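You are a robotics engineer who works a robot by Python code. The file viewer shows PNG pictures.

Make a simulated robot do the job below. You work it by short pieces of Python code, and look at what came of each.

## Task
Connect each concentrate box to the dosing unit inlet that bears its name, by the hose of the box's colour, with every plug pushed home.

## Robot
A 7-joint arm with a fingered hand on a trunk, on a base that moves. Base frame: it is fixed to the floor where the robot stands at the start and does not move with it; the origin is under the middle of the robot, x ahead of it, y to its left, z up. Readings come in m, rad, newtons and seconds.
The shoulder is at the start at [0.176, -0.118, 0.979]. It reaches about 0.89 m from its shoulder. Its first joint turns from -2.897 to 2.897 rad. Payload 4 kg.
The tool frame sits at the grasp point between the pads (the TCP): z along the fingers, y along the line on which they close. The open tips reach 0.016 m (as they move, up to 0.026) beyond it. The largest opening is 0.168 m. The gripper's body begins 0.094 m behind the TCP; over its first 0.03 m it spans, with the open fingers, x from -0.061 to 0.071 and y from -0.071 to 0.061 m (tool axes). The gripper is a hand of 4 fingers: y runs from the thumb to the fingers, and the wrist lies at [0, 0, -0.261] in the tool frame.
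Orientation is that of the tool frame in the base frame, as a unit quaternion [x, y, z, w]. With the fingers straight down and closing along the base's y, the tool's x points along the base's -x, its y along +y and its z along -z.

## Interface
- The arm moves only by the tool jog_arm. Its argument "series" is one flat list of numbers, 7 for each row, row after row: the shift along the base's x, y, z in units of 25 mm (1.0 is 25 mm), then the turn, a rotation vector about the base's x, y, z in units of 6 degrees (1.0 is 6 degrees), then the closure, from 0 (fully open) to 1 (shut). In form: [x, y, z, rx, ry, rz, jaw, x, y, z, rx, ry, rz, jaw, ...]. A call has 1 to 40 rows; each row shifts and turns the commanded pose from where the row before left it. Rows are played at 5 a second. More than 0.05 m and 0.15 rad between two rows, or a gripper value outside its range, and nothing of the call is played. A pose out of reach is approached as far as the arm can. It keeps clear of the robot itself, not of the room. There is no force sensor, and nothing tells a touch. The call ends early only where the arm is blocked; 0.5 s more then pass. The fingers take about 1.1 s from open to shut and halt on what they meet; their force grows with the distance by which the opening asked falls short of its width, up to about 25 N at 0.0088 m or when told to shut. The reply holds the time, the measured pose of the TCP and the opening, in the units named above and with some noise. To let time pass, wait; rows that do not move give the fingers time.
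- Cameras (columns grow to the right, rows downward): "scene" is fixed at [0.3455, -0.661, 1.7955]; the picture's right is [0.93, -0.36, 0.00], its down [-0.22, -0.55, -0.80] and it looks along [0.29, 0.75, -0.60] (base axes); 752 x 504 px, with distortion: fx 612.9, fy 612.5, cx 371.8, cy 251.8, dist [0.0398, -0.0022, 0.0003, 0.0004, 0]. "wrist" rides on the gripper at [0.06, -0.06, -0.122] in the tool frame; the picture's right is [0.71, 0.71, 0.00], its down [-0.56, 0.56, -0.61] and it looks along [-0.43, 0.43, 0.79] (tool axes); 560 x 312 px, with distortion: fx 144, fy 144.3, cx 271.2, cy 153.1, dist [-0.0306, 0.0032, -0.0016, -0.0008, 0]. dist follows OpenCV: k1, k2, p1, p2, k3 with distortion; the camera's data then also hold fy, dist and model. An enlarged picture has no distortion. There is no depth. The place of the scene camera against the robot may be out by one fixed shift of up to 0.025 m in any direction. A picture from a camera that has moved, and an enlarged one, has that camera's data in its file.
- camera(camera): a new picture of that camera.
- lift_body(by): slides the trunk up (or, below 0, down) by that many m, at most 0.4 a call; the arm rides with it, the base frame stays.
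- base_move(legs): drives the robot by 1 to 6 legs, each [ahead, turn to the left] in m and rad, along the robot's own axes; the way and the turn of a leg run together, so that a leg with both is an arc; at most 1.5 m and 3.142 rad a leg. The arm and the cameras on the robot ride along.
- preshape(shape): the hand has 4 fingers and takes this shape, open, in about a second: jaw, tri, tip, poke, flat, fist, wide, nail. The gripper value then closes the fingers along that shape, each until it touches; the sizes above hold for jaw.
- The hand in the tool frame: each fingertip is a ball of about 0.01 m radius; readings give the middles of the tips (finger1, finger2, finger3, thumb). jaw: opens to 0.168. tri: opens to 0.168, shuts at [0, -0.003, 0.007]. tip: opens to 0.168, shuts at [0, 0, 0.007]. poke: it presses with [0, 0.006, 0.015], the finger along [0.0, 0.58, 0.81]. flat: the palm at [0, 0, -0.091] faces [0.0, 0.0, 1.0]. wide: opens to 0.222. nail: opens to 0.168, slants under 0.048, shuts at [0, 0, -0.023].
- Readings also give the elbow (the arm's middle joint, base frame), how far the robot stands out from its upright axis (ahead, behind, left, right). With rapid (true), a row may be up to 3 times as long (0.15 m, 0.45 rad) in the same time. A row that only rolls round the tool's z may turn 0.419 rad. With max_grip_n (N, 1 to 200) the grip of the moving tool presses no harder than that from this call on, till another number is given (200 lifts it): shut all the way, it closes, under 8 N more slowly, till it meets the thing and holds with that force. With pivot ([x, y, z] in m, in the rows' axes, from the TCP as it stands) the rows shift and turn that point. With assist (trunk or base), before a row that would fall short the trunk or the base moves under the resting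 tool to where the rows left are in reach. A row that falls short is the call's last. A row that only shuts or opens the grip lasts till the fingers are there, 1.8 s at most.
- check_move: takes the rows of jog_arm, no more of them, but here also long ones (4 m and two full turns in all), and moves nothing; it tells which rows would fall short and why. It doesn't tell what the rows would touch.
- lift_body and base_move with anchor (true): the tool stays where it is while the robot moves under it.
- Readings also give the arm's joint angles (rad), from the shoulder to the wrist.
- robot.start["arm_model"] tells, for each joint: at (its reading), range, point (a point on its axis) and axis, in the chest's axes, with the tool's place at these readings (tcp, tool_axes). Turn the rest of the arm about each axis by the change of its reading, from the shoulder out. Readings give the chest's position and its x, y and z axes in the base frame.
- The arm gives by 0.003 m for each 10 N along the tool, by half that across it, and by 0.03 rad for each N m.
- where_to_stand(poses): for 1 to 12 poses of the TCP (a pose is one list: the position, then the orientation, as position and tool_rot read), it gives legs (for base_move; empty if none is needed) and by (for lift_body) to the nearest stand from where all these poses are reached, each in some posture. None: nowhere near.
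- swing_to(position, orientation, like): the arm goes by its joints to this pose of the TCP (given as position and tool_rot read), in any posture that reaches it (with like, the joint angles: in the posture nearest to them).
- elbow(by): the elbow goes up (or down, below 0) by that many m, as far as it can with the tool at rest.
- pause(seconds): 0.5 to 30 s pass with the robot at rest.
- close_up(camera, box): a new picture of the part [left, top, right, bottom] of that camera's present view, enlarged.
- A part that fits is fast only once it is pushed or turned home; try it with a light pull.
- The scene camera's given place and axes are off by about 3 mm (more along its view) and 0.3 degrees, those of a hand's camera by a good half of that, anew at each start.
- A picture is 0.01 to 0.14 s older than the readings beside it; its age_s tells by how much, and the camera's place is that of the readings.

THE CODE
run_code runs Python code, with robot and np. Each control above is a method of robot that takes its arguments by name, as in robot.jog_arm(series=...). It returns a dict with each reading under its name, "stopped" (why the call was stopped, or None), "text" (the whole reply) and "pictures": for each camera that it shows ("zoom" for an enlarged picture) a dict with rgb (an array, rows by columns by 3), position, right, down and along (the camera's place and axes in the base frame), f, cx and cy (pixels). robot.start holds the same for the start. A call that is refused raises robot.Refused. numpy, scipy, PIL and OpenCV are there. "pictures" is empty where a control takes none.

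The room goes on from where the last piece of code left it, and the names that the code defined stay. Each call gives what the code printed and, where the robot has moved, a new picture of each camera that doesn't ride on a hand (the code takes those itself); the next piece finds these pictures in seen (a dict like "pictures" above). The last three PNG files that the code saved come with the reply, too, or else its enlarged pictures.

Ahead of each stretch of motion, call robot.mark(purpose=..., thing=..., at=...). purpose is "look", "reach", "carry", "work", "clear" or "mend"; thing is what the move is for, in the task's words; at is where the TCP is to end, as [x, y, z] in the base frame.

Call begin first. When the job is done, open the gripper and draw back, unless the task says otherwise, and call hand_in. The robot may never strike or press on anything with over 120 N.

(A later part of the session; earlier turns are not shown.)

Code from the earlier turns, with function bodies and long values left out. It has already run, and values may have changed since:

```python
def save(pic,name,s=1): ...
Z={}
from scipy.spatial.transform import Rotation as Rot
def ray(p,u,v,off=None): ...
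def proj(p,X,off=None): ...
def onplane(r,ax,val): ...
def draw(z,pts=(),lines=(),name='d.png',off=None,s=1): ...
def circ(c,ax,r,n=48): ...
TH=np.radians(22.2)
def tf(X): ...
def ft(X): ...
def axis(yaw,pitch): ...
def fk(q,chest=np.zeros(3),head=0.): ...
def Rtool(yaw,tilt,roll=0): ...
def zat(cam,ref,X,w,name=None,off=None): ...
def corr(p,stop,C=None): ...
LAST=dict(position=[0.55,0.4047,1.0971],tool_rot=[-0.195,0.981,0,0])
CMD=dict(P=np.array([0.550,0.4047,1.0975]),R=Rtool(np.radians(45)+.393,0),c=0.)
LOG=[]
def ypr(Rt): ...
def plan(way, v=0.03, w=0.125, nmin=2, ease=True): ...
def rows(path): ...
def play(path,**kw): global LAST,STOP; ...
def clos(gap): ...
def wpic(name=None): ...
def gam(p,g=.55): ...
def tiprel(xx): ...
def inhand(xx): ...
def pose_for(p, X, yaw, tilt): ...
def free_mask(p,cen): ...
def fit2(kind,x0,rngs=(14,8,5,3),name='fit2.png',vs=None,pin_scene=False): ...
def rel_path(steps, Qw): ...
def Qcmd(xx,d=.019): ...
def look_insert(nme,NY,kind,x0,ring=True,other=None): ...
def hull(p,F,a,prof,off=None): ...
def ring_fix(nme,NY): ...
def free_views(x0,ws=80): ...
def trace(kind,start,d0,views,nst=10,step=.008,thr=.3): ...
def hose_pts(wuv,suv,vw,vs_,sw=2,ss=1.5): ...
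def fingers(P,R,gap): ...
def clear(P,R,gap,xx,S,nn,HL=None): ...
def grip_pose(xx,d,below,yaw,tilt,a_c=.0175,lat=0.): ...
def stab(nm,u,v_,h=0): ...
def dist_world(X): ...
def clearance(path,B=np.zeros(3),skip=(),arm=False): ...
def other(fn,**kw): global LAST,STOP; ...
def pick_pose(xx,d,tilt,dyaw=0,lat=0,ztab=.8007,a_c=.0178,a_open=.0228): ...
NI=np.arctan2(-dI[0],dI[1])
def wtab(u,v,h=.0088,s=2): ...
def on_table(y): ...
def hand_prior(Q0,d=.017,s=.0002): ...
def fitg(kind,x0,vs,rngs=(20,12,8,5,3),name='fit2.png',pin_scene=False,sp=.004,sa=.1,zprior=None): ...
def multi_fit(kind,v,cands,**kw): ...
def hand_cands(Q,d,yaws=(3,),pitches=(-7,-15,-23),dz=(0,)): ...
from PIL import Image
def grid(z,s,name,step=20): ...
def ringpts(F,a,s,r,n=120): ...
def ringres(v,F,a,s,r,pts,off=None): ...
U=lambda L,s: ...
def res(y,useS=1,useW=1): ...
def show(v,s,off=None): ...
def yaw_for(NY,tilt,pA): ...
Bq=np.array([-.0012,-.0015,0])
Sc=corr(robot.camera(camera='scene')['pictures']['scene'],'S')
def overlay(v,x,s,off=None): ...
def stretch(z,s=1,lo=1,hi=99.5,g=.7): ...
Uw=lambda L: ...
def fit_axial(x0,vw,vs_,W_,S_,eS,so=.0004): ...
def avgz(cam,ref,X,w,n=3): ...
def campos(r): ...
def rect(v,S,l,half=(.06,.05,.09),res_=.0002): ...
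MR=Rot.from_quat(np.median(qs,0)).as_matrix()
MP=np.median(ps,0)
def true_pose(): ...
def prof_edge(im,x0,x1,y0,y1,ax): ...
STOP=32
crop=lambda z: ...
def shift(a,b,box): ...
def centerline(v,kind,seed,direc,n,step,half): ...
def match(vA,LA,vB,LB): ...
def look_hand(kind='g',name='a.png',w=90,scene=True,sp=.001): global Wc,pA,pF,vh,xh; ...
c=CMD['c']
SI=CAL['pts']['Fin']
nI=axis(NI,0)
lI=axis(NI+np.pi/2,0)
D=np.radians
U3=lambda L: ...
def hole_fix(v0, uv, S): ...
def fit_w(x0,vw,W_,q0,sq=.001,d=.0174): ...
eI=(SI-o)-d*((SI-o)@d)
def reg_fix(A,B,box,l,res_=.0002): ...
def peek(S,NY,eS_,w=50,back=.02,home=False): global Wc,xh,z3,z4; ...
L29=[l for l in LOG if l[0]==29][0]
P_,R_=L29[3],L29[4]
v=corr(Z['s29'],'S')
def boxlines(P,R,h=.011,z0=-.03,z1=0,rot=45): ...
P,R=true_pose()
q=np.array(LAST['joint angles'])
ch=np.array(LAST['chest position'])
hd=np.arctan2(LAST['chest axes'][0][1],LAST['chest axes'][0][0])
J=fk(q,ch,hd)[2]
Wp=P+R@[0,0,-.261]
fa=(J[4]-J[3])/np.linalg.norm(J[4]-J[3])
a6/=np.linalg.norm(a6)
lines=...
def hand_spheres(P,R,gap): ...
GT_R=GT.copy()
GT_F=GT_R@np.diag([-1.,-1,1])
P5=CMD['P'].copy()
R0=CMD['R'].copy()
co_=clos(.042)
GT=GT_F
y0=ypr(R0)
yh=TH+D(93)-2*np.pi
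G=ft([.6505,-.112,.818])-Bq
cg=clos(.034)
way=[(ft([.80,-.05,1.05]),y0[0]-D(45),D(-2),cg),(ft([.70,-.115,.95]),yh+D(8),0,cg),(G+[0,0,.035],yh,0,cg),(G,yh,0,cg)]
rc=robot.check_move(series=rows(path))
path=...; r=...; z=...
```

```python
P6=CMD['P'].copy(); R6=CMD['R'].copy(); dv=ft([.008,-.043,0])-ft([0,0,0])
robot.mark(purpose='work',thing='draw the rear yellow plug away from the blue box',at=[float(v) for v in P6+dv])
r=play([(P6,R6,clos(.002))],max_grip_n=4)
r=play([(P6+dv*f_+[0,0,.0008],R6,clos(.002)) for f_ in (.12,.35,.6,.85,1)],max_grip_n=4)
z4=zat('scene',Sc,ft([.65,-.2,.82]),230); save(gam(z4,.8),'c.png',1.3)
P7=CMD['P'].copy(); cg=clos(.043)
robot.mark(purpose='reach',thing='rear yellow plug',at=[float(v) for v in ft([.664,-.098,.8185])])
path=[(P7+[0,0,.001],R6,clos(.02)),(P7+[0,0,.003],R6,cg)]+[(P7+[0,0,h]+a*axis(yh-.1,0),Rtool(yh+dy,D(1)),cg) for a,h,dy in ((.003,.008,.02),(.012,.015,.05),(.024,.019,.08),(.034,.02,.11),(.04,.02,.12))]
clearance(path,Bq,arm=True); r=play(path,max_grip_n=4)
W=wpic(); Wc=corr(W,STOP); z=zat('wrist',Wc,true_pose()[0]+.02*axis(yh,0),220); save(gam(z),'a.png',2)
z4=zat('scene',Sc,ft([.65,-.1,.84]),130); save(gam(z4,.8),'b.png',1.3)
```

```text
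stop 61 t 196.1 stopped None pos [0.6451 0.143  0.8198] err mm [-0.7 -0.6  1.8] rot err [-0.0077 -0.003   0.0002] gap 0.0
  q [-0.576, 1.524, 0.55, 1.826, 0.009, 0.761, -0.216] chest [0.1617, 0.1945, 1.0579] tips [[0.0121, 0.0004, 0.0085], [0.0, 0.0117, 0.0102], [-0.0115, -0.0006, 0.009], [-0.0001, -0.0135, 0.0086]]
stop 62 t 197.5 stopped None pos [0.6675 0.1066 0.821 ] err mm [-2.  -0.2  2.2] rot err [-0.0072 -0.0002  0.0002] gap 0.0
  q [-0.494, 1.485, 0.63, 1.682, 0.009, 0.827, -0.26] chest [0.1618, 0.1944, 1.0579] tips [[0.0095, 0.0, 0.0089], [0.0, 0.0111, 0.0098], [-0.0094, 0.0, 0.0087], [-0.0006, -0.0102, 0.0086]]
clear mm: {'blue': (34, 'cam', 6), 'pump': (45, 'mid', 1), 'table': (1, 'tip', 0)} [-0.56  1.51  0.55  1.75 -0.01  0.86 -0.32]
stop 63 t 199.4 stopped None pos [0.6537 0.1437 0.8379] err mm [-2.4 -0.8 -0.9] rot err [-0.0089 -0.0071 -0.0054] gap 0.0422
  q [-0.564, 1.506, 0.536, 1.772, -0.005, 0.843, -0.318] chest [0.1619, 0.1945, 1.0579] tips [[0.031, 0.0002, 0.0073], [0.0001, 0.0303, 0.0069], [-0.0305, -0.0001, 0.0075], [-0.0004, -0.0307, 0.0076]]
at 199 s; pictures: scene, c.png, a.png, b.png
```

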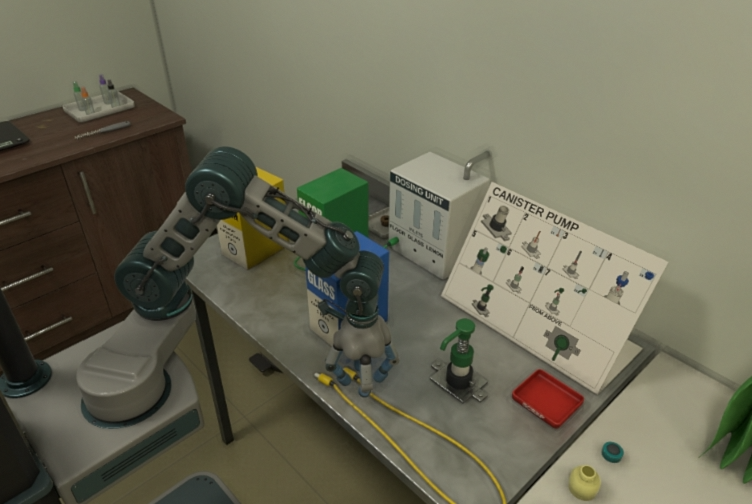

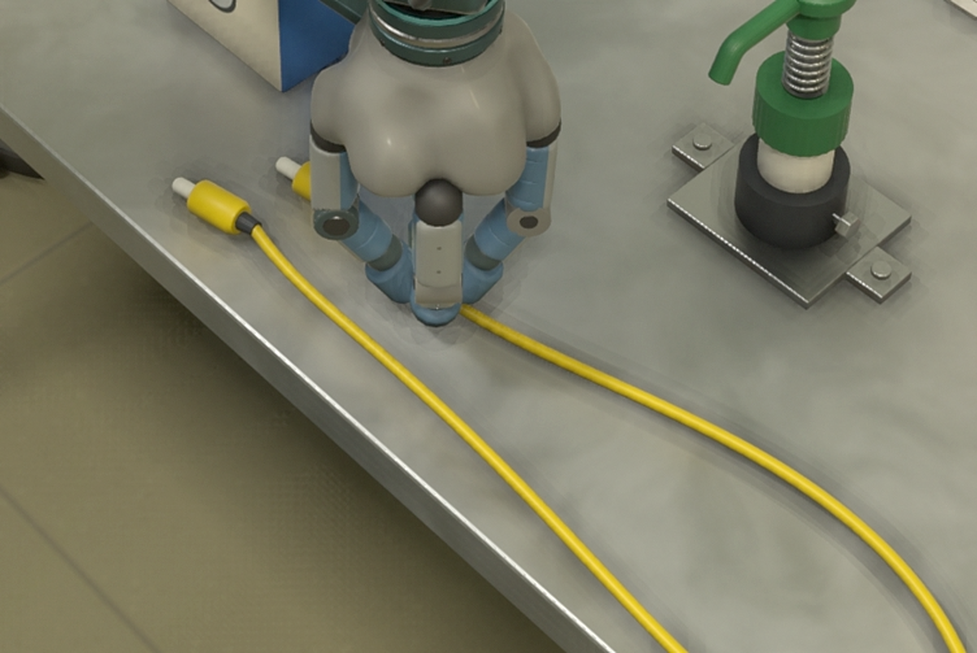

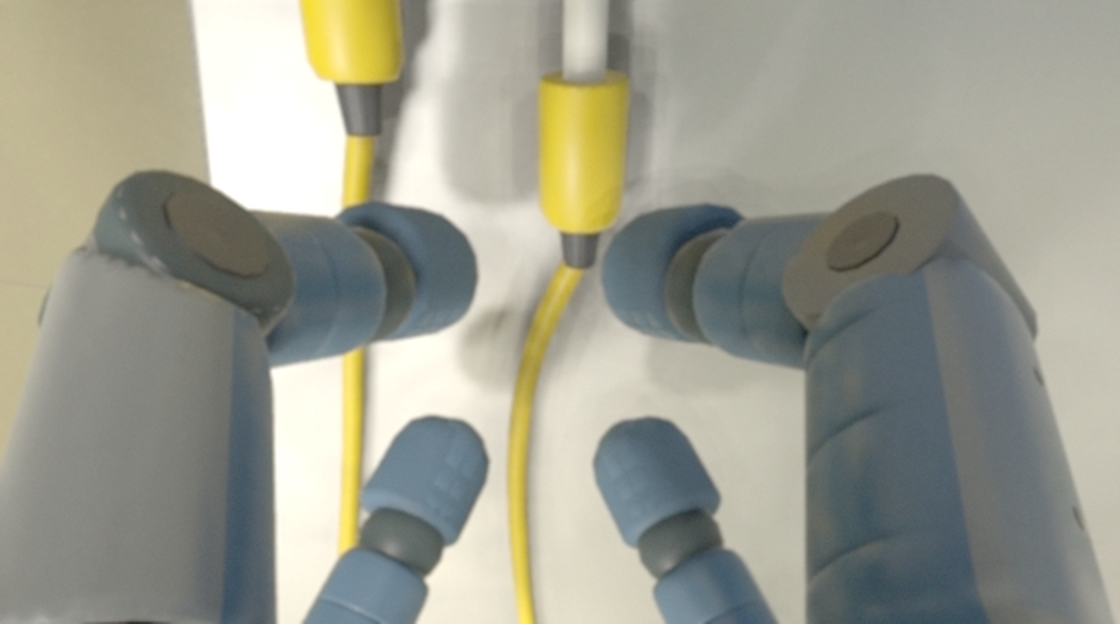

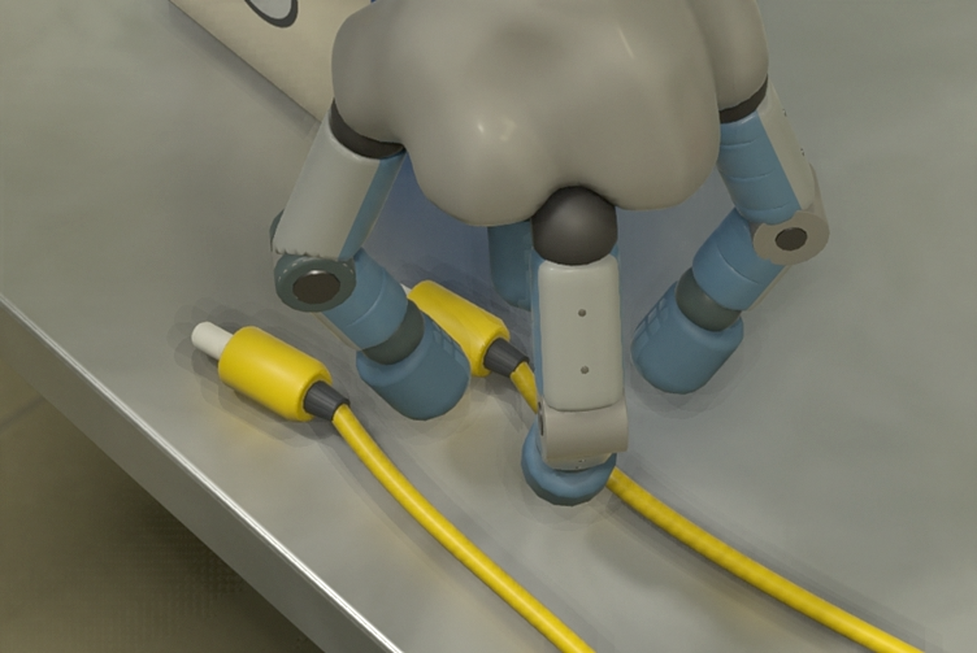

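```python
zc=corr(z,STOP); X=onplane(ray(zc,*U([(584,85)],2)[0]),2,.8094); print(tf(X))
v=corr(avgz('wrist',Wc,X-.008*axis(yh,0),110,2),STOP)
xg=multi_fit('y',v,[np.r_[X,TH+D(h),0] for h in (95,100,105)],zprior=on_table,sa=.06); print(tf(xg[:3]),np.degrees(xg[3]-TH)); inhand(xg); tiprel(xg)
P,R=true_pose(); print('tips mid in picture',[proj(v,P+R@np.array(t_)).round(0) for t_ in LAST['fingertips']])
vv=corr(zat('wrist',Wc,P+R@GT@[.022,0,-.007],110),STOP); draw(gam(vv),pts=[(P+R@np.array(t_),(255,0,0)) for t_ in LAST['fingertips']]+[(P+R@GT@[.022,0,-.007],(0,0,255))],name='a.png',s=2)
```

```text
[ 0.6591 -0.0604  0.8094]
fit [0.6321 0.1946 0.8096] [122.3  -0.3] [138, 96]
[ 0.6588 -0.0587  0.8096] 100.13209072807835
in hand: F [ 0.0557 -0.0071 -0.0285] yaw 0.6 pitch -0.7
  tip along -0.0343 lat -0.0146 up 0.0208
  tip along -0.0775 lat -0.0136 up 0.0206
  tip along -0.0771 lat 0.0296 up 0.0200
  tip along -0.0342 lat 0.0295 up 0.0205
tips mid in picture [array([359., 317.]), array([338., 486.]), array([154., 485.]), array([137., 318.])]
at 199 s; pictures: fit2.png, a.png
```

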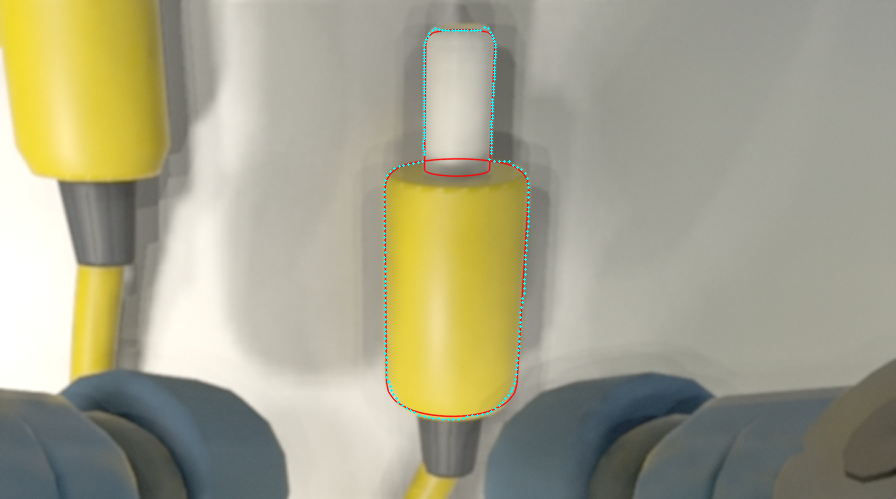

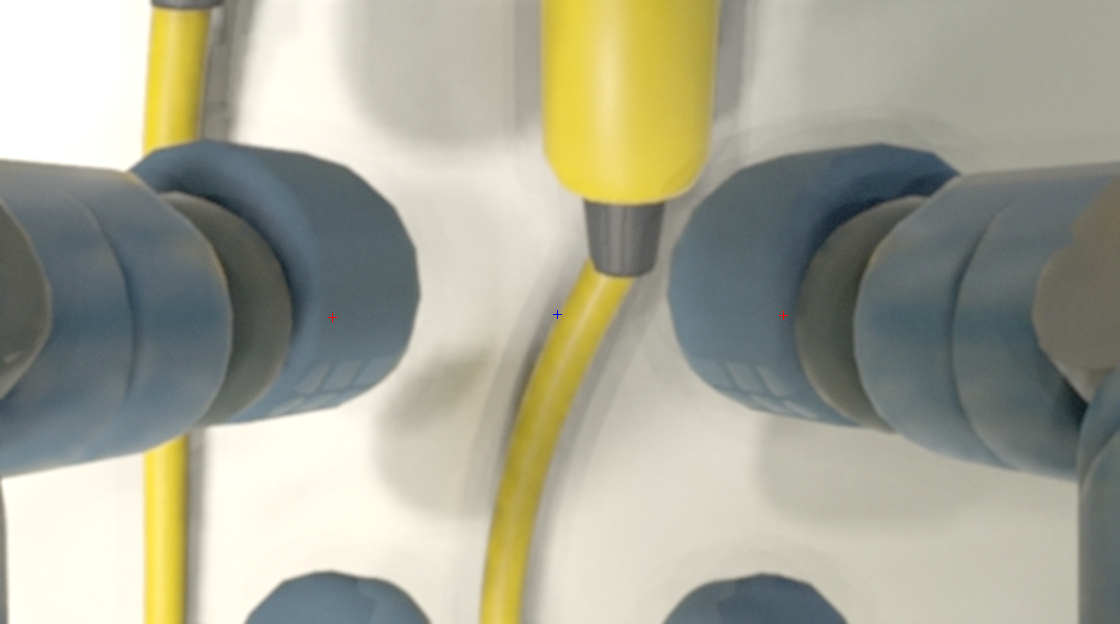

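```python
P,R=true_pose(); B_=P-CMD['P']; yc=ypr(CMD['R'])[0]; yy=yc-D(2); ax_=axis(xg[3],0); lat_=axis(xg[3]+np.pi/2,0)
C=xg[:3]-.020*ax_; G=C-.0169*axis(xg[3]-D(2.6),0)-.0012*lat_-B_; G[2]=.8180; R2=Rtool(yy,D(.8)); Pa=CMD['P'].copy(); print(tf(G))
path=[(Pa+(G-Pa)*np.array([f_,f_,h_]),R2,cg) for f_,h_ in ((.3,.05),(.65,.2),(.9,.5),(1,.8),(1,1))]
clearance(path,Bq); r=play(path,max_grip_n=3)
W=wpic(); Wc=corr(W,STOP); v=corr(zat('wrist',Wc,C,130),STOP); save(gam(v),'a.png',2)
xg3=multi_fit('y',v,[xg],zprior=on_table,sa=.06); f_,d_=inhand(xg3); tiprel(xg3)
if abs(f_[1]-.0012-.02*d_[1])<.0015:
    r=play([(G,R2,clos(.026))],max_grip_n=3)
    W=wpic(); Wc=corr(W,STOP); v=corr(zat('wrist',Wc,C,130),STOP); save(gam(v),'b.png',2)
    xg3=multi_fit('y',v,[xg3],zprior=on_table,sa=.06); pF,pA=inhand(xg3); tiprel(xg3)
```

```text
[ 0.6668 -0.094   0.818 ]
clear mm: {'blue': (23, 'cam', 3), 'table': (-1, 'tip', 4)} 
stop 64 t 200.9 stopped None pos [0.6525 0.163  0.8185] err mm [-0.4 -1.8  0.5] rot err [-0.0057 -0.0021  0.0023] gap 0.0422
  q [-0.597, 1.503, 0.562, 1.812, -0.005, 0.777, -0.253] chest [0.1619, 0.1945, 1.0579] tips [[0.031, 0.0002, 0.0073], [0.0001, 0.0303, 0.0069], [-0.0305, -0.0001, 0.0075], [-0.0004, -0.0307, 0.0076]]
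fit [0.6309 0.1934 0.8104] [122.2   1.9] [114, 61]
in hand: F [ 0.0381  0.0021 -0.009 ] yaw 1.9 pitch 1.3
  tip along -0.0171 lat -0.0236 up 0.0021
  tip along -0.0602 lat -0.0216 up 0.0035
  tip along -0.0589 lat 0.0215 up 0.0029
  tip along -0.0160 lat 0.0204 up 0.0018
stop 65 t 201.9 stopped None pos [0.6525 0.1631 0.8185] err mm [-0.4 -1.7  0.5] rot err [-0.0057 -0.0021  0.0023] gap 0.0277
  q [-0.597, 1.503, 0.562, 1.812, -0.005, 0.777, -0.253] chest [0.1619, 0.1945, 1.0579] tips [[0.0229, -0.0001, 0.0065], [-0.0002, 0.0192, 0.0058], [-0.02, -0.0002, 0.0061], [0.0005, -0.0233, 0.0066]]
fit [0.6301 0.1931 0.8111] [125.3   3.5] [85, 65]
in hand: F [ 0.0381  0.003  -0.0083] yaw 5.1 pitch 2.9
  tip along -0.0233 lat -0.0172 up 0.0030
  tip along -0.0529 lat -0.0118 up 0.0052
  tip along -0.0507 lat 0.0158 up 0.0048
  tip along -0.0199 lat 0.0149 up 0.0027
at 202 s; pictures: scene, a.png, b.png, fit2.png
```

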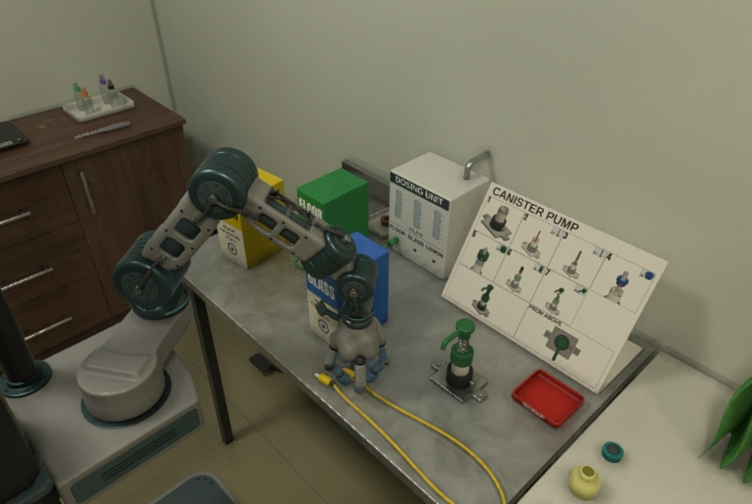

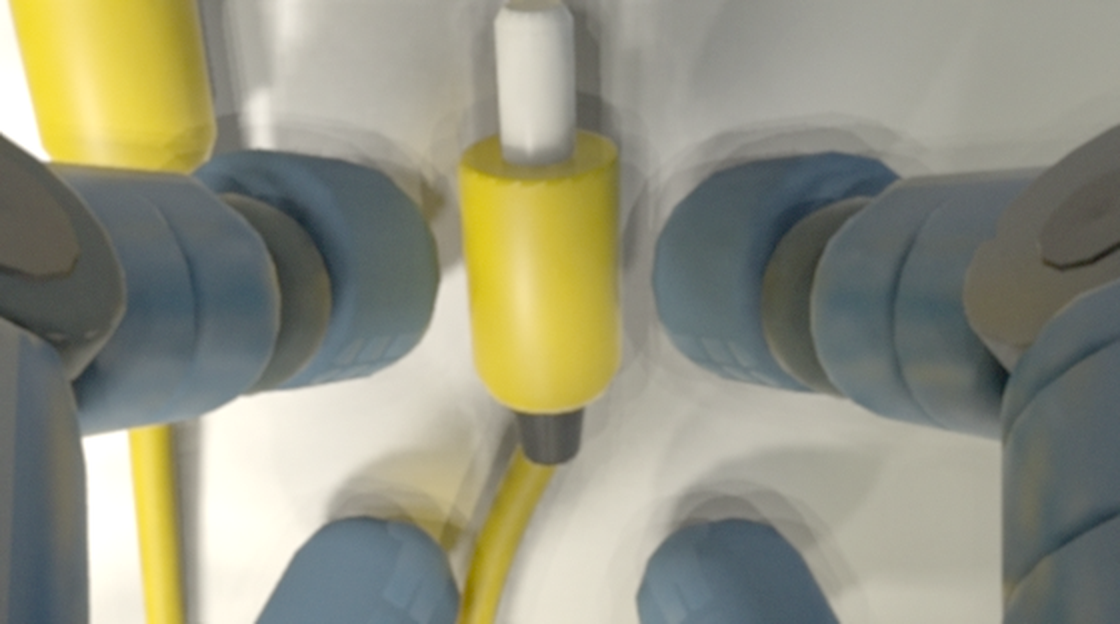

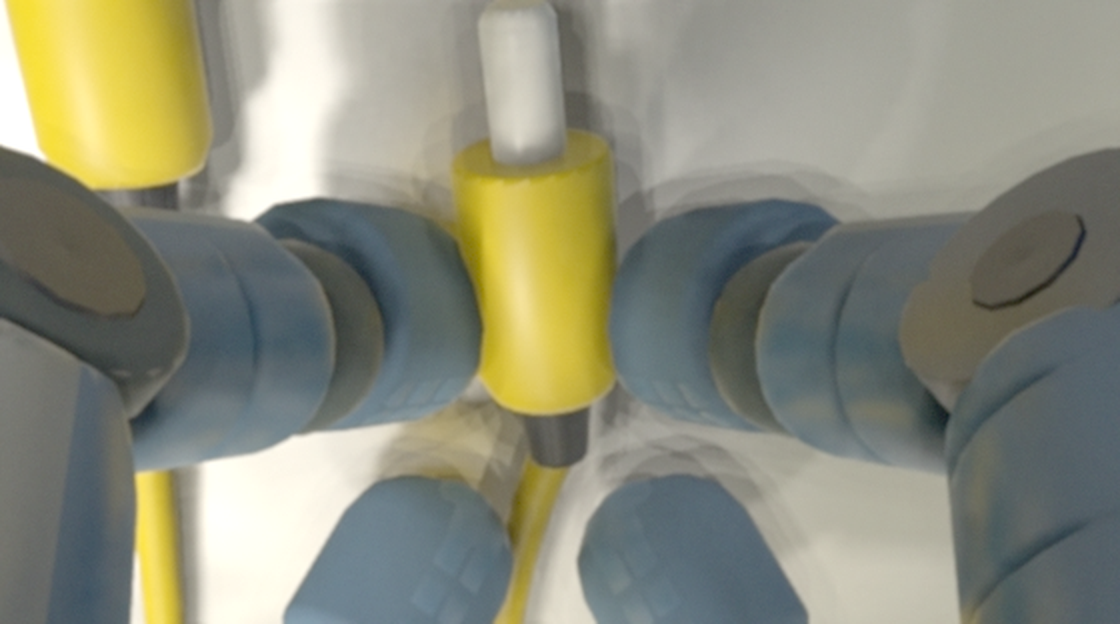

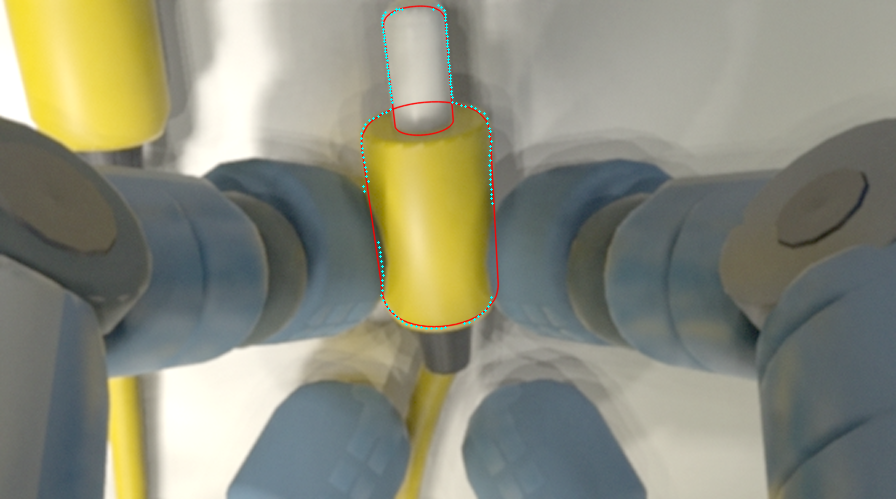

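```python
robot.mark(purpose='carry',thing='rear yellow plug to the LEMON inlet',at=[float(v) for v in ft([.995,.036,.845])])
Rear=CMD['P']+CMD['R']@GT@[-.0143,0,-.0052]
path=rel_path([([0,0,h],D(t_),CMD['c']) for h,t_ in ((0,4),(.0002,9),(.0004,14),(.0005,19),(.0006,24),(.0006,28),(.0006,32),(.0006,35))],Rear)
clearance(path,Bq,arm=True); r=robot.check_move(series=rows(path)); print(r['text'][:50])
if 'every row' in r['text']:
    r=play(path,max_grip_n=2.5)
    W=wpic(); Wc=corr(W,STOP); P,R=true_pose(); q0=np.array([.0165,.001,-.0083]); Q=P+R@GT@q0
    v=corr(avgz('wrist',Wc,Q+.012*axis(yy,0),130,2),STOP); save(gam(v),'a.png',2)
    xh=multi_fit('y',v,hand_cands(q0,.0215,yaws=(4,),pitches=(-10,-18,-26,-34)),sp=.001); pF,pA=inhand(xh); tiprel(xh)
    z4=avgz('scene',Sc,Q,70,2); Image.fromarray(overlay(corr(z4,'S'),xh,1.5)).save('b.png')
```

```text
clear mm: {'blue': (22, 'cam', 0), 'pump': (42, 'knuckle', 7), 'table': (-1, 'tip', 7)} [ 0.01  1.11  0.85  1.52 -0.73  1.3   0.19]
every row is in reach
fingertips at the last pose,
stop 66 t 204.0 stopped None pos [0.6544 0.1583 0.826 ] err mm [-1.2 -1.8  0.3] rot err [-0.007  -0.0019 -0.0018] gap 0.0262
  q [-0.007, 1.122, 0.845, 1.511, -0.731, 1.299, 0.197] chest [0.162, 0.1943, 1.0579] tips [[0.0219, 0.0006, 0.0073], [-0.0001, 0.0222, 0.0074], [-0.0229, 0.0005, 0.0068], [0.0003, -0.0225, 0.0071]]
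fit [0.6303 0.1958 0.8273] [120.5   5.7] [16, 12]
in hand: F [ 0.0364  0.0035 -0.0234] yaw 0.8 pitch -29.0
  tip along -0.0267 lat -0.0191 up 0.0038
  tip along -0.0536 lat -0.0185 up -0.0113
  tip along -0.0542 lat 0.0130 up -0.0111
  tip along -0.0255 lat 0.0125 up 0.0045
at 204 s; pictures: scene, a.png, fit2.png, b.png
```

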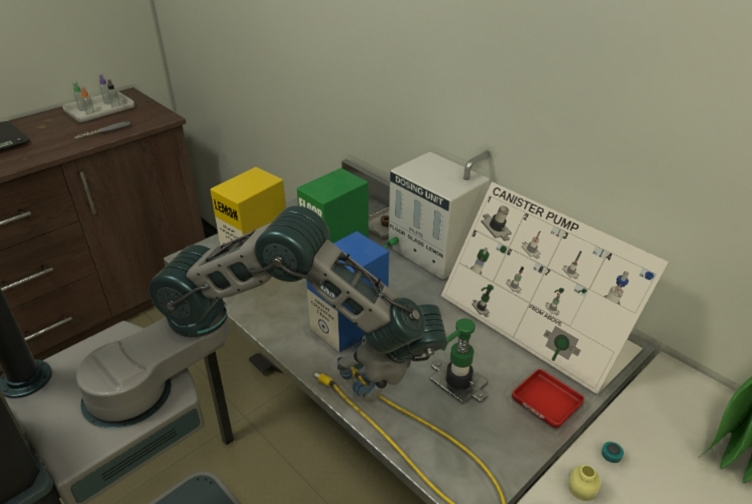

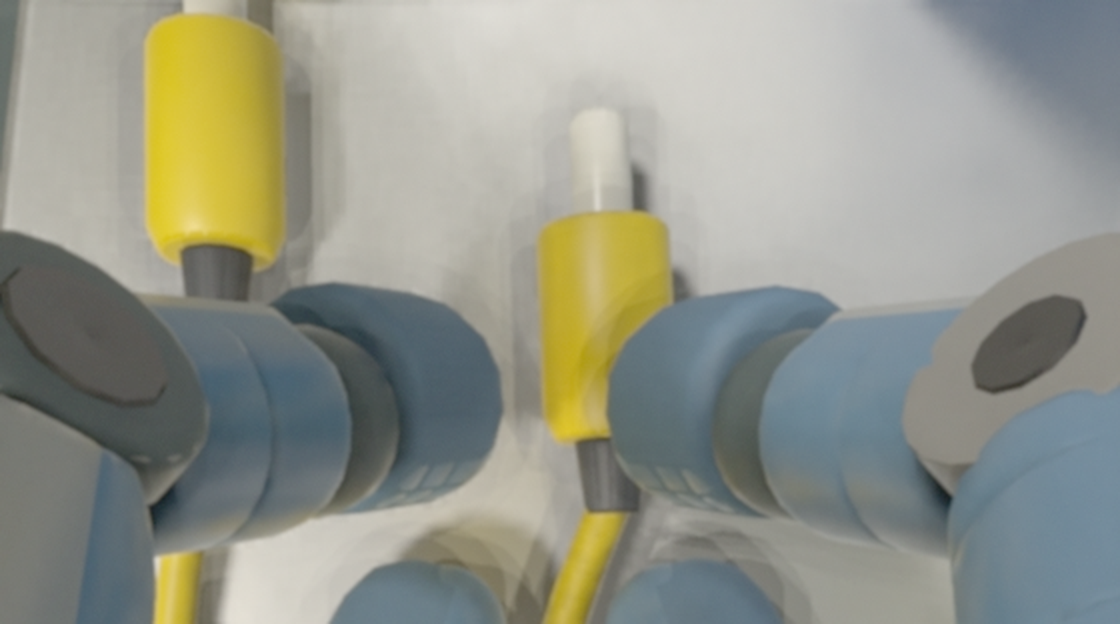

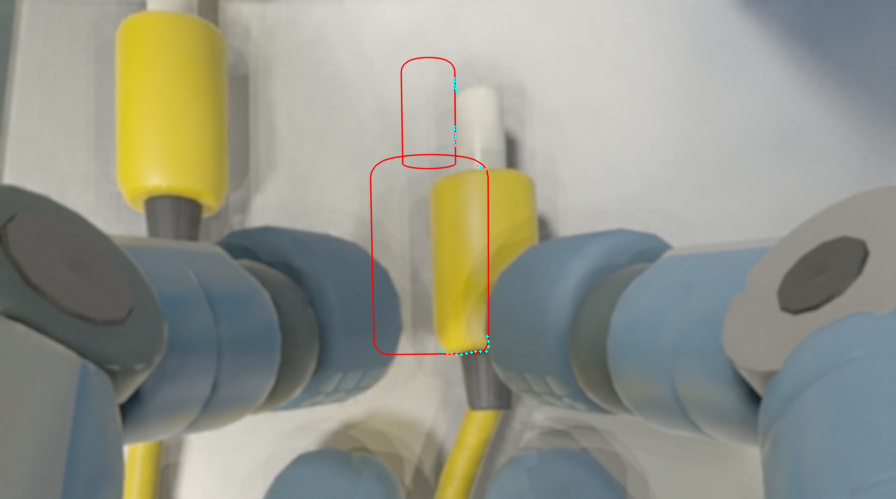

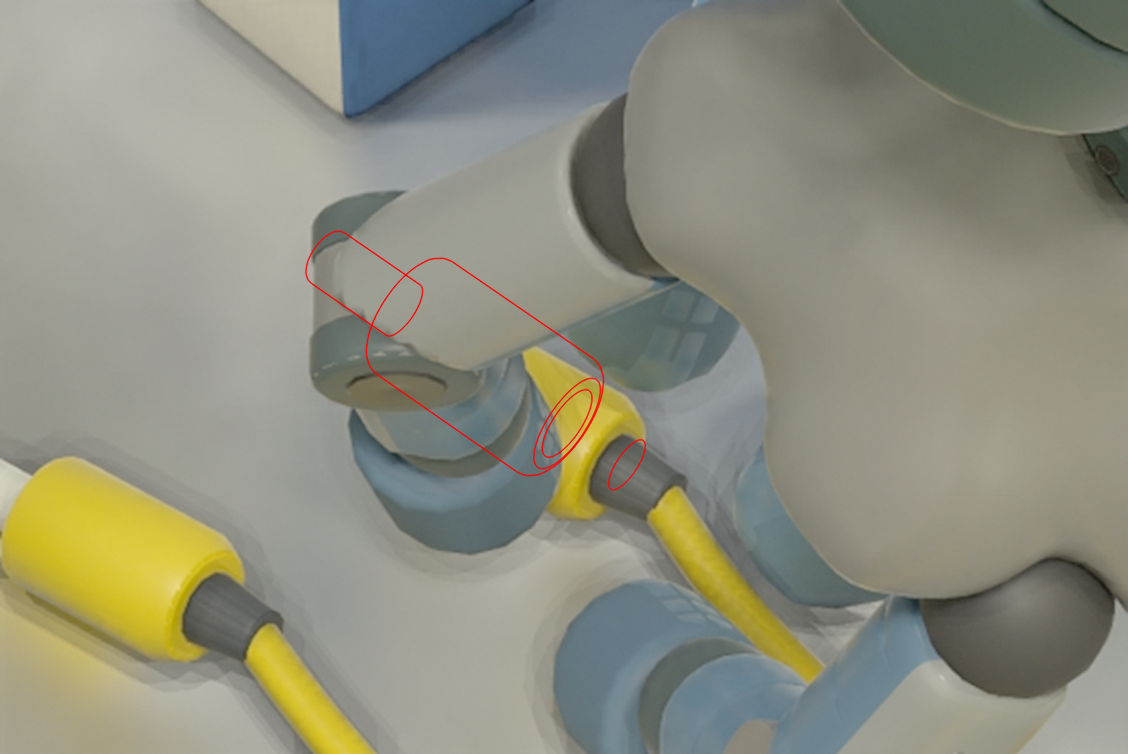

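```python
X=onplane(ray(v,*U([(605,220)],2)[0]),2,.8094)
xg=multi_fit('y',v,[np.r_[X,TH+D(h),0] for h in (96,102)],zprior=on_table,sa=.06); print(tf(xg[:3]),np.degrees(xg[3]-TH))
vS=corr(z4,'S'); Image.fromarray(overlay(vS,xg,1.5)).save('b.png')
vv=corr(zat('wrist',Wc,xg[:3]-.045*axis(xg[3],0),130),STOP); save(gam(vv),'a.png',2)
L=centerline(vv,'y',proj(vv,xg[:3]-.040*axis(xg[3],0)),(-.4,1),14,8,12)
for p in L:
    d_=onplane(ray(vv,*p),2,.806)-xg[:3]; print('%.4f %.4f'%(d_@axis(xg[3],0),d_@axis(xg[3]+np.pi/2,0)),end=' | ')
print(tf(LAST['elbow']))
```

```text
fit [0.6365 0.2021 0.8095] [122.3  -0. ] [81, 49]
[ 0.6657 -0.0534  0.8095] 100.05641615220279
-0.0393 0.0011 | -0.0411 0.0026 | -0.0431 0.0034 | -0.0451 0.0044 | -0.0471 0.0052 | -0.0491 0.0061 | -0.0511 0.0068 | -0.0533 0.0074 | -0.0554 0.0079 | -0.0575 0.0087 | -0.0596 0.0092 | -0.0617 0.0098 | -0.0638 0.0106 | -0.0659 0.0112 | [ 0.5465 -0.0785  1.205 ]
at 204 s; pictures: fit2.png, b.png, a.png
```

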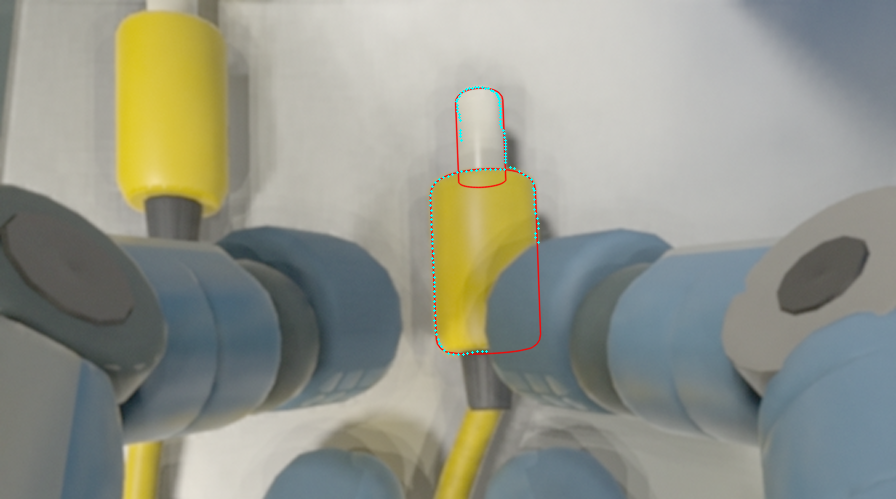

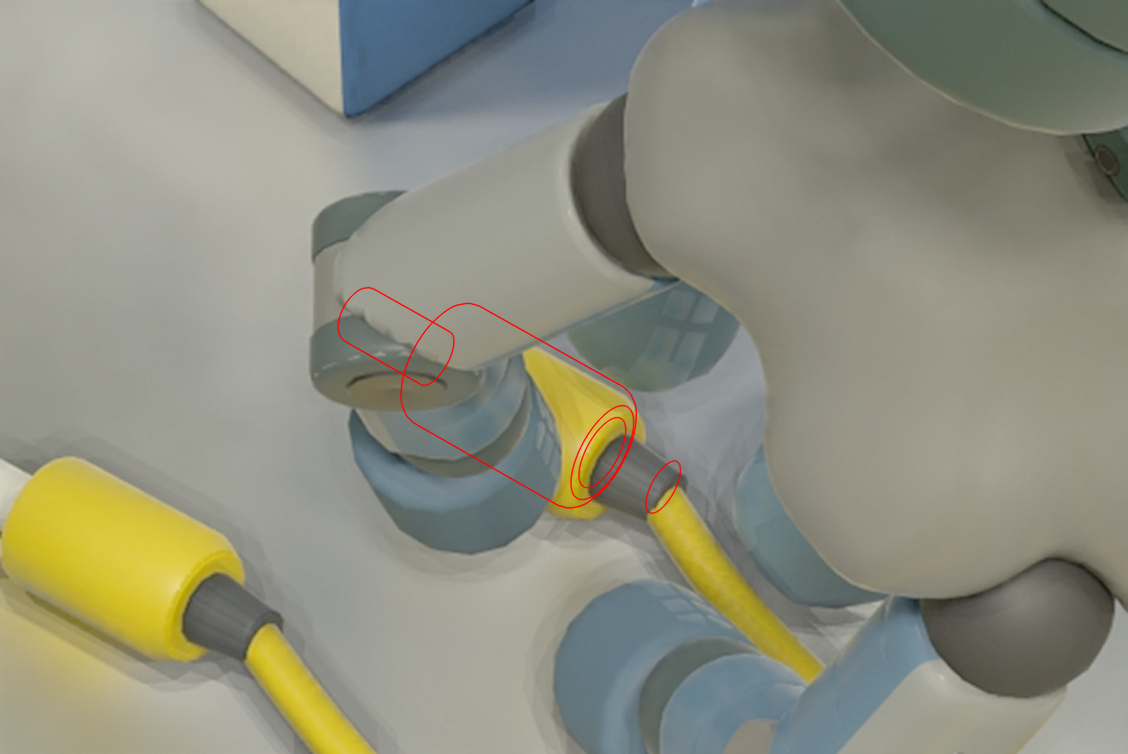

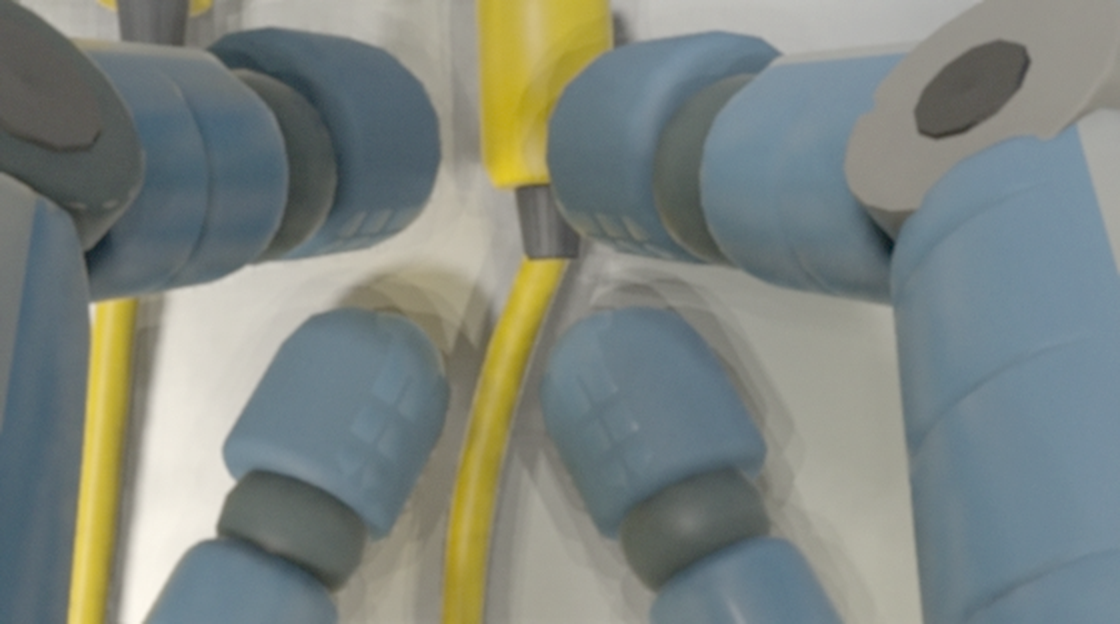

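```python
P,R=true_pose(); B_=np.array([-.0006,-.0016,0]); ax_=axis(xg[3],0); lat_=axis(xg[3]+np.pi/2,0); yy=xg[3]-D(4)-(2*np.pi if xg[3]-ypr(CMD['R'])[0]>np.pi else 0)
C=xg[:3]-.019*ax_; G=C-.0169*axis(yy,0)-.0012*lat_-B_; G[2]=.8177; print(tf(G),tf(CMD['P']))
robot.mark(purpose='mend',thing='rear yellow plug, slipped from the pinch',at=[float(v) for v in G])
Pa=CMD['P'].copy()
path=[(Pa*(1-f_)+G*f_+[0,0,h],Rtool(yy,D(t_)),cc) for f_,h,t_,cc in ((.2,.005,31,clos(.034)),(.6,.012,25,cg),(.9,.014,18,cg),(1,.012,11,cg),(1,.008,5,cg),(1,.004,1.5,cg),(1,.001,.5,cg),(1,0,.5,cg))]
clearance(path,Bq,arm=True); r=play(path,max_grip_n=4.5)
W=wpic(); Wc=corr(W,STOP); v=corr(zat('wrist',Wc,C,130),STOP); save(gam(v),'a.png',2)
xg3=multi_fit('y',v,[xg],zprior=on_table,sa=.03); f_,d_=inhand(xg3); tiprel(xg3); print('off centre mm',1000*(f_[1]-.0012-.02*d_[1]))
if abs(f_[1]-.0012-.02*d_[1])<.0012:
    r=play([(G,CMD['R'],clos(.024))],max_grip_n=4.5)
    W=wpic(); Wc=corr(W,STOP); v=corr(zat('wrist',Wc,C,130),STOP); save(gam(v),'b.png',2)
    xg3=multi_fit('y',v,[xg3],zprior=on_table,sa=.03); pF,pA=inhand(xg3); tiprel(xg3)
```

```text
[ 0.6731 -0.0874  0.8177] [ 0.6675 -0.0995  0.8257]
clear mm: {'blue': (12, 'cam', 4), 'pump': (47, 'knuckle', 0), 'table': (-1, 'tip', 7)} [-0.55  1.43  0.54  1.86 -0.01  0.75 -0.19]
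stop 67 t 205.8 stopped None pos [0.6549 0.1726 0.8191] err mm [-1.4 -0.8  1.4] rot err [-0.0069  0.0015 -0.0015] gap 0.0425
  q [-0.628, 1.506, 0.565, 1.799, 0.0, 0.78, -0.195] chest [0.1608, 0.1928, 1.0554] tips [[0.0308, -0.0002, 0.0067], [-0.0004, 0.0313, 0.007], [-0.0308, -0.0004, 0.0064], [0.0004, -0.0308, 0.0071]]
fit [0.6367 0.201  0.8108] [122.1   3. ] [110, 71]
in hand: F [ 0.0347  0.0029 -0.0085] yaw 3.9 pitch 2.9
  tip along -0.0143 lat -0.0236 up 0.0025
  tip along -0.0585 lat -0.0208 up 0.0044
  tip along -0.0546 lat 0.0229 up 0.0049
  tip along -0.0112 lat 0.0194 up 0.0020
off centre mm 0.3313931607545279
stop 68 t 207.1 stopped None pos [0.6549 0.1728 0.819 ] err mm [-1.4 -0.6  1.3] rot err [-0.0069  0.0015 -0.0015] gap 0.0286
  q [-0.628, 1.506, 0.565, 1.799, 0.0, 0.782, -0.194] chest [0.1608, 0.1928, 1.0554] tips [[0.0225, -0.0005, 0.0065], [0.0, 0.0166, 0.0036], [-0.0191, -0.0001, 0.0043], [0.0004, -0.0217, 0.0055]]
fit [0.6388 0.1999 0.8113] [122.1   4. ] [76, 68]
in hand: F [ 0.0325  0.0018 -0.008 ] yaw 3.9 pitch 3.8
  tip along -0.0173 lat -0.0162 up 0.0026
  tip along -0.0447 lat -0.0105 up 0.0073
  tip along -0.0447 lat 0.0149 up 0.0067
  tip along -0.0158 lat 0.0144 up 0.0036
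at 207 s; pictures: scene, a.png, b.png, fit2.png
```

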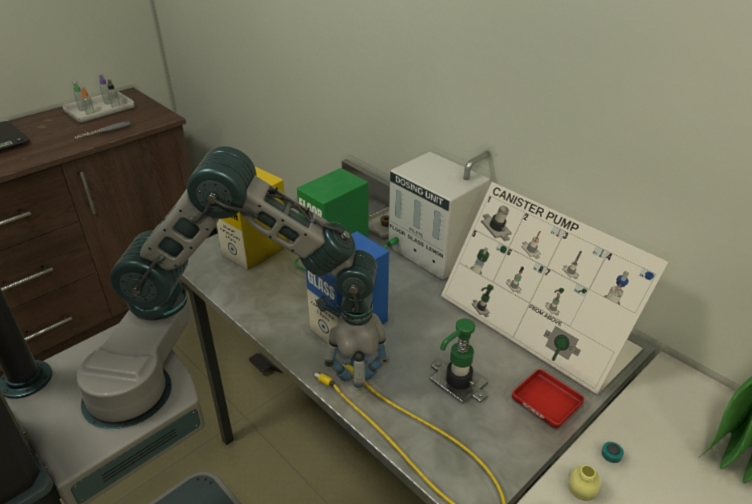

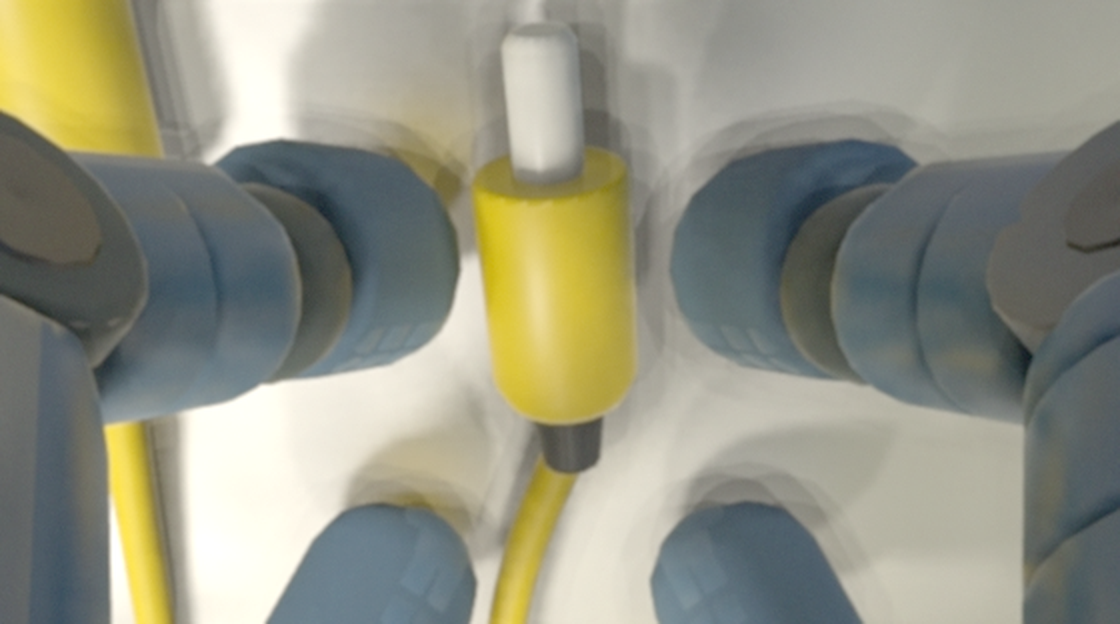

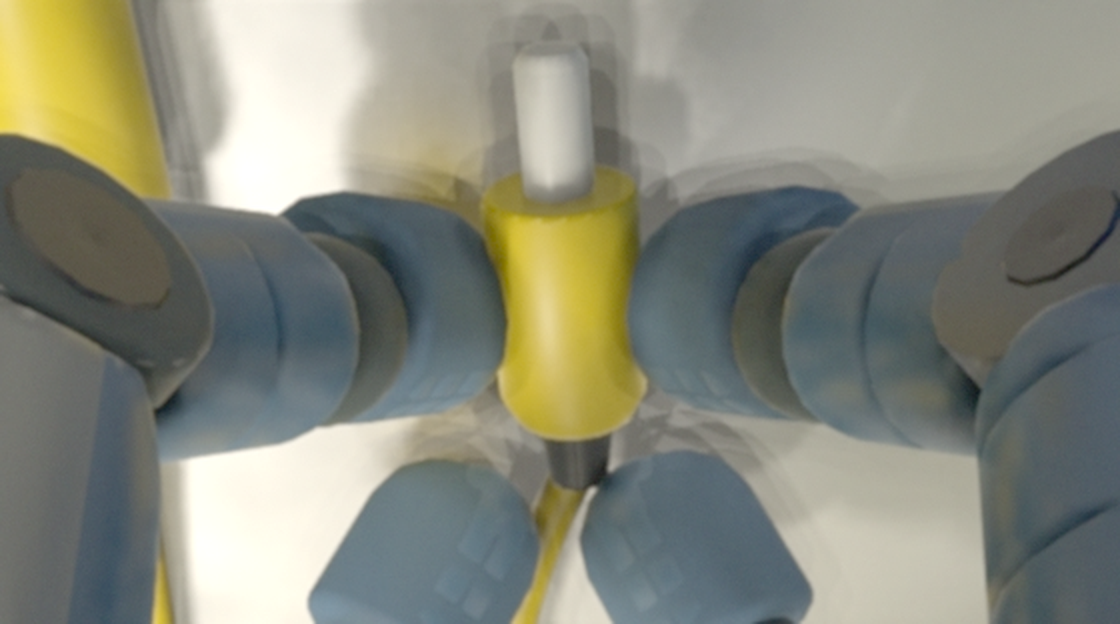

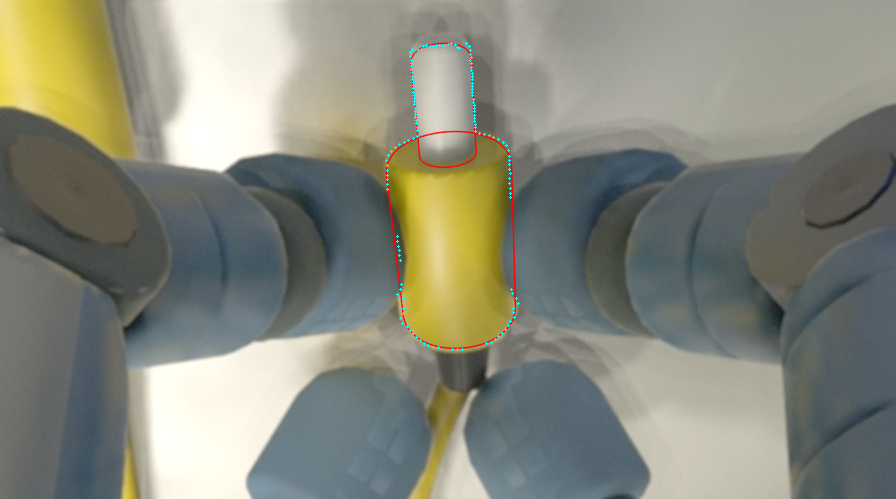

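```python
G2=G-[0,0,.0022]; R2=CMD['R'].copy()
r=play([(G-[0,0,.001],R2,CMD['c']),(G2,R2,CMD['c']),(G2,R2,CMD['c'])],max_grip_n=1)
r=play([(G2,R2,CMD['c'])]*2,max_grip_n=4.5)
W=wpic(); Wc=corr(W,STOP); v=corr(zat('wrist',Wc,C,130),STOP); save(gam(v),'a.png',2)
xg3=multi_fit('y',v,[xg3],zprior=on_table,sa=.02); pF,pA=inhand(xg3); tiprel(xg3)
```

```text
stop 69 t 208.2 stopped None pos [0.6555 0.1727 0.8172] err mm [-0.8 -0.7  1.7] rot err [-0.0057 -0.0001 -0.0016] gap 0.0263
  q [-0.627, 1.504, 0.567, 1.799, -0.002, 0.778, -0.194] chest [0.1605, 0.1928, 1.0554] tips [[0.0235, 0.0005, 0.0069], [0.0, 0.0185, 0.0058], [-0.02, -0.0002, 0.0044], [-0.0001, -0.0233, 0.0058]]
stop 70 t 208.8 stopped None pos [0.6555 0.1729 0.8169] err mm [-0.8 -0.5  1.4] rot err [-0.0029 -0.0005 -0.0016] gap 0.0258
  q [-0.627, 1.504, 0.569, 1.799, -0.003, 0.778, -0.194] chest [0.1606, 0.1928, 1.0553] tips [[0.0229, 0.0008, 0.0072], [-0.0002, 0.0154, 0.006], [-0.0173, -0.0002, 0.0049], [0.0006, -0.0224, 0.0052]]
fit [0.6391 0.2006 0.8097] [122.1   0.3] [68, 71]
in hand: F [ 0.033   0.0019 -0.0085] yaw 3.9 pitch 0.0
  tip along -0.0186 lat -0.0175 up 0.0013
  tip along -0.0448 lat -0.0097 up 0.0025
  tip along -0.0443 lat 0.0135 up 0.0036
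  tip along -0.0158 lat 0.0146 up 0.0033
at 209 s; pictures: scene, a.png, fit2.png
```

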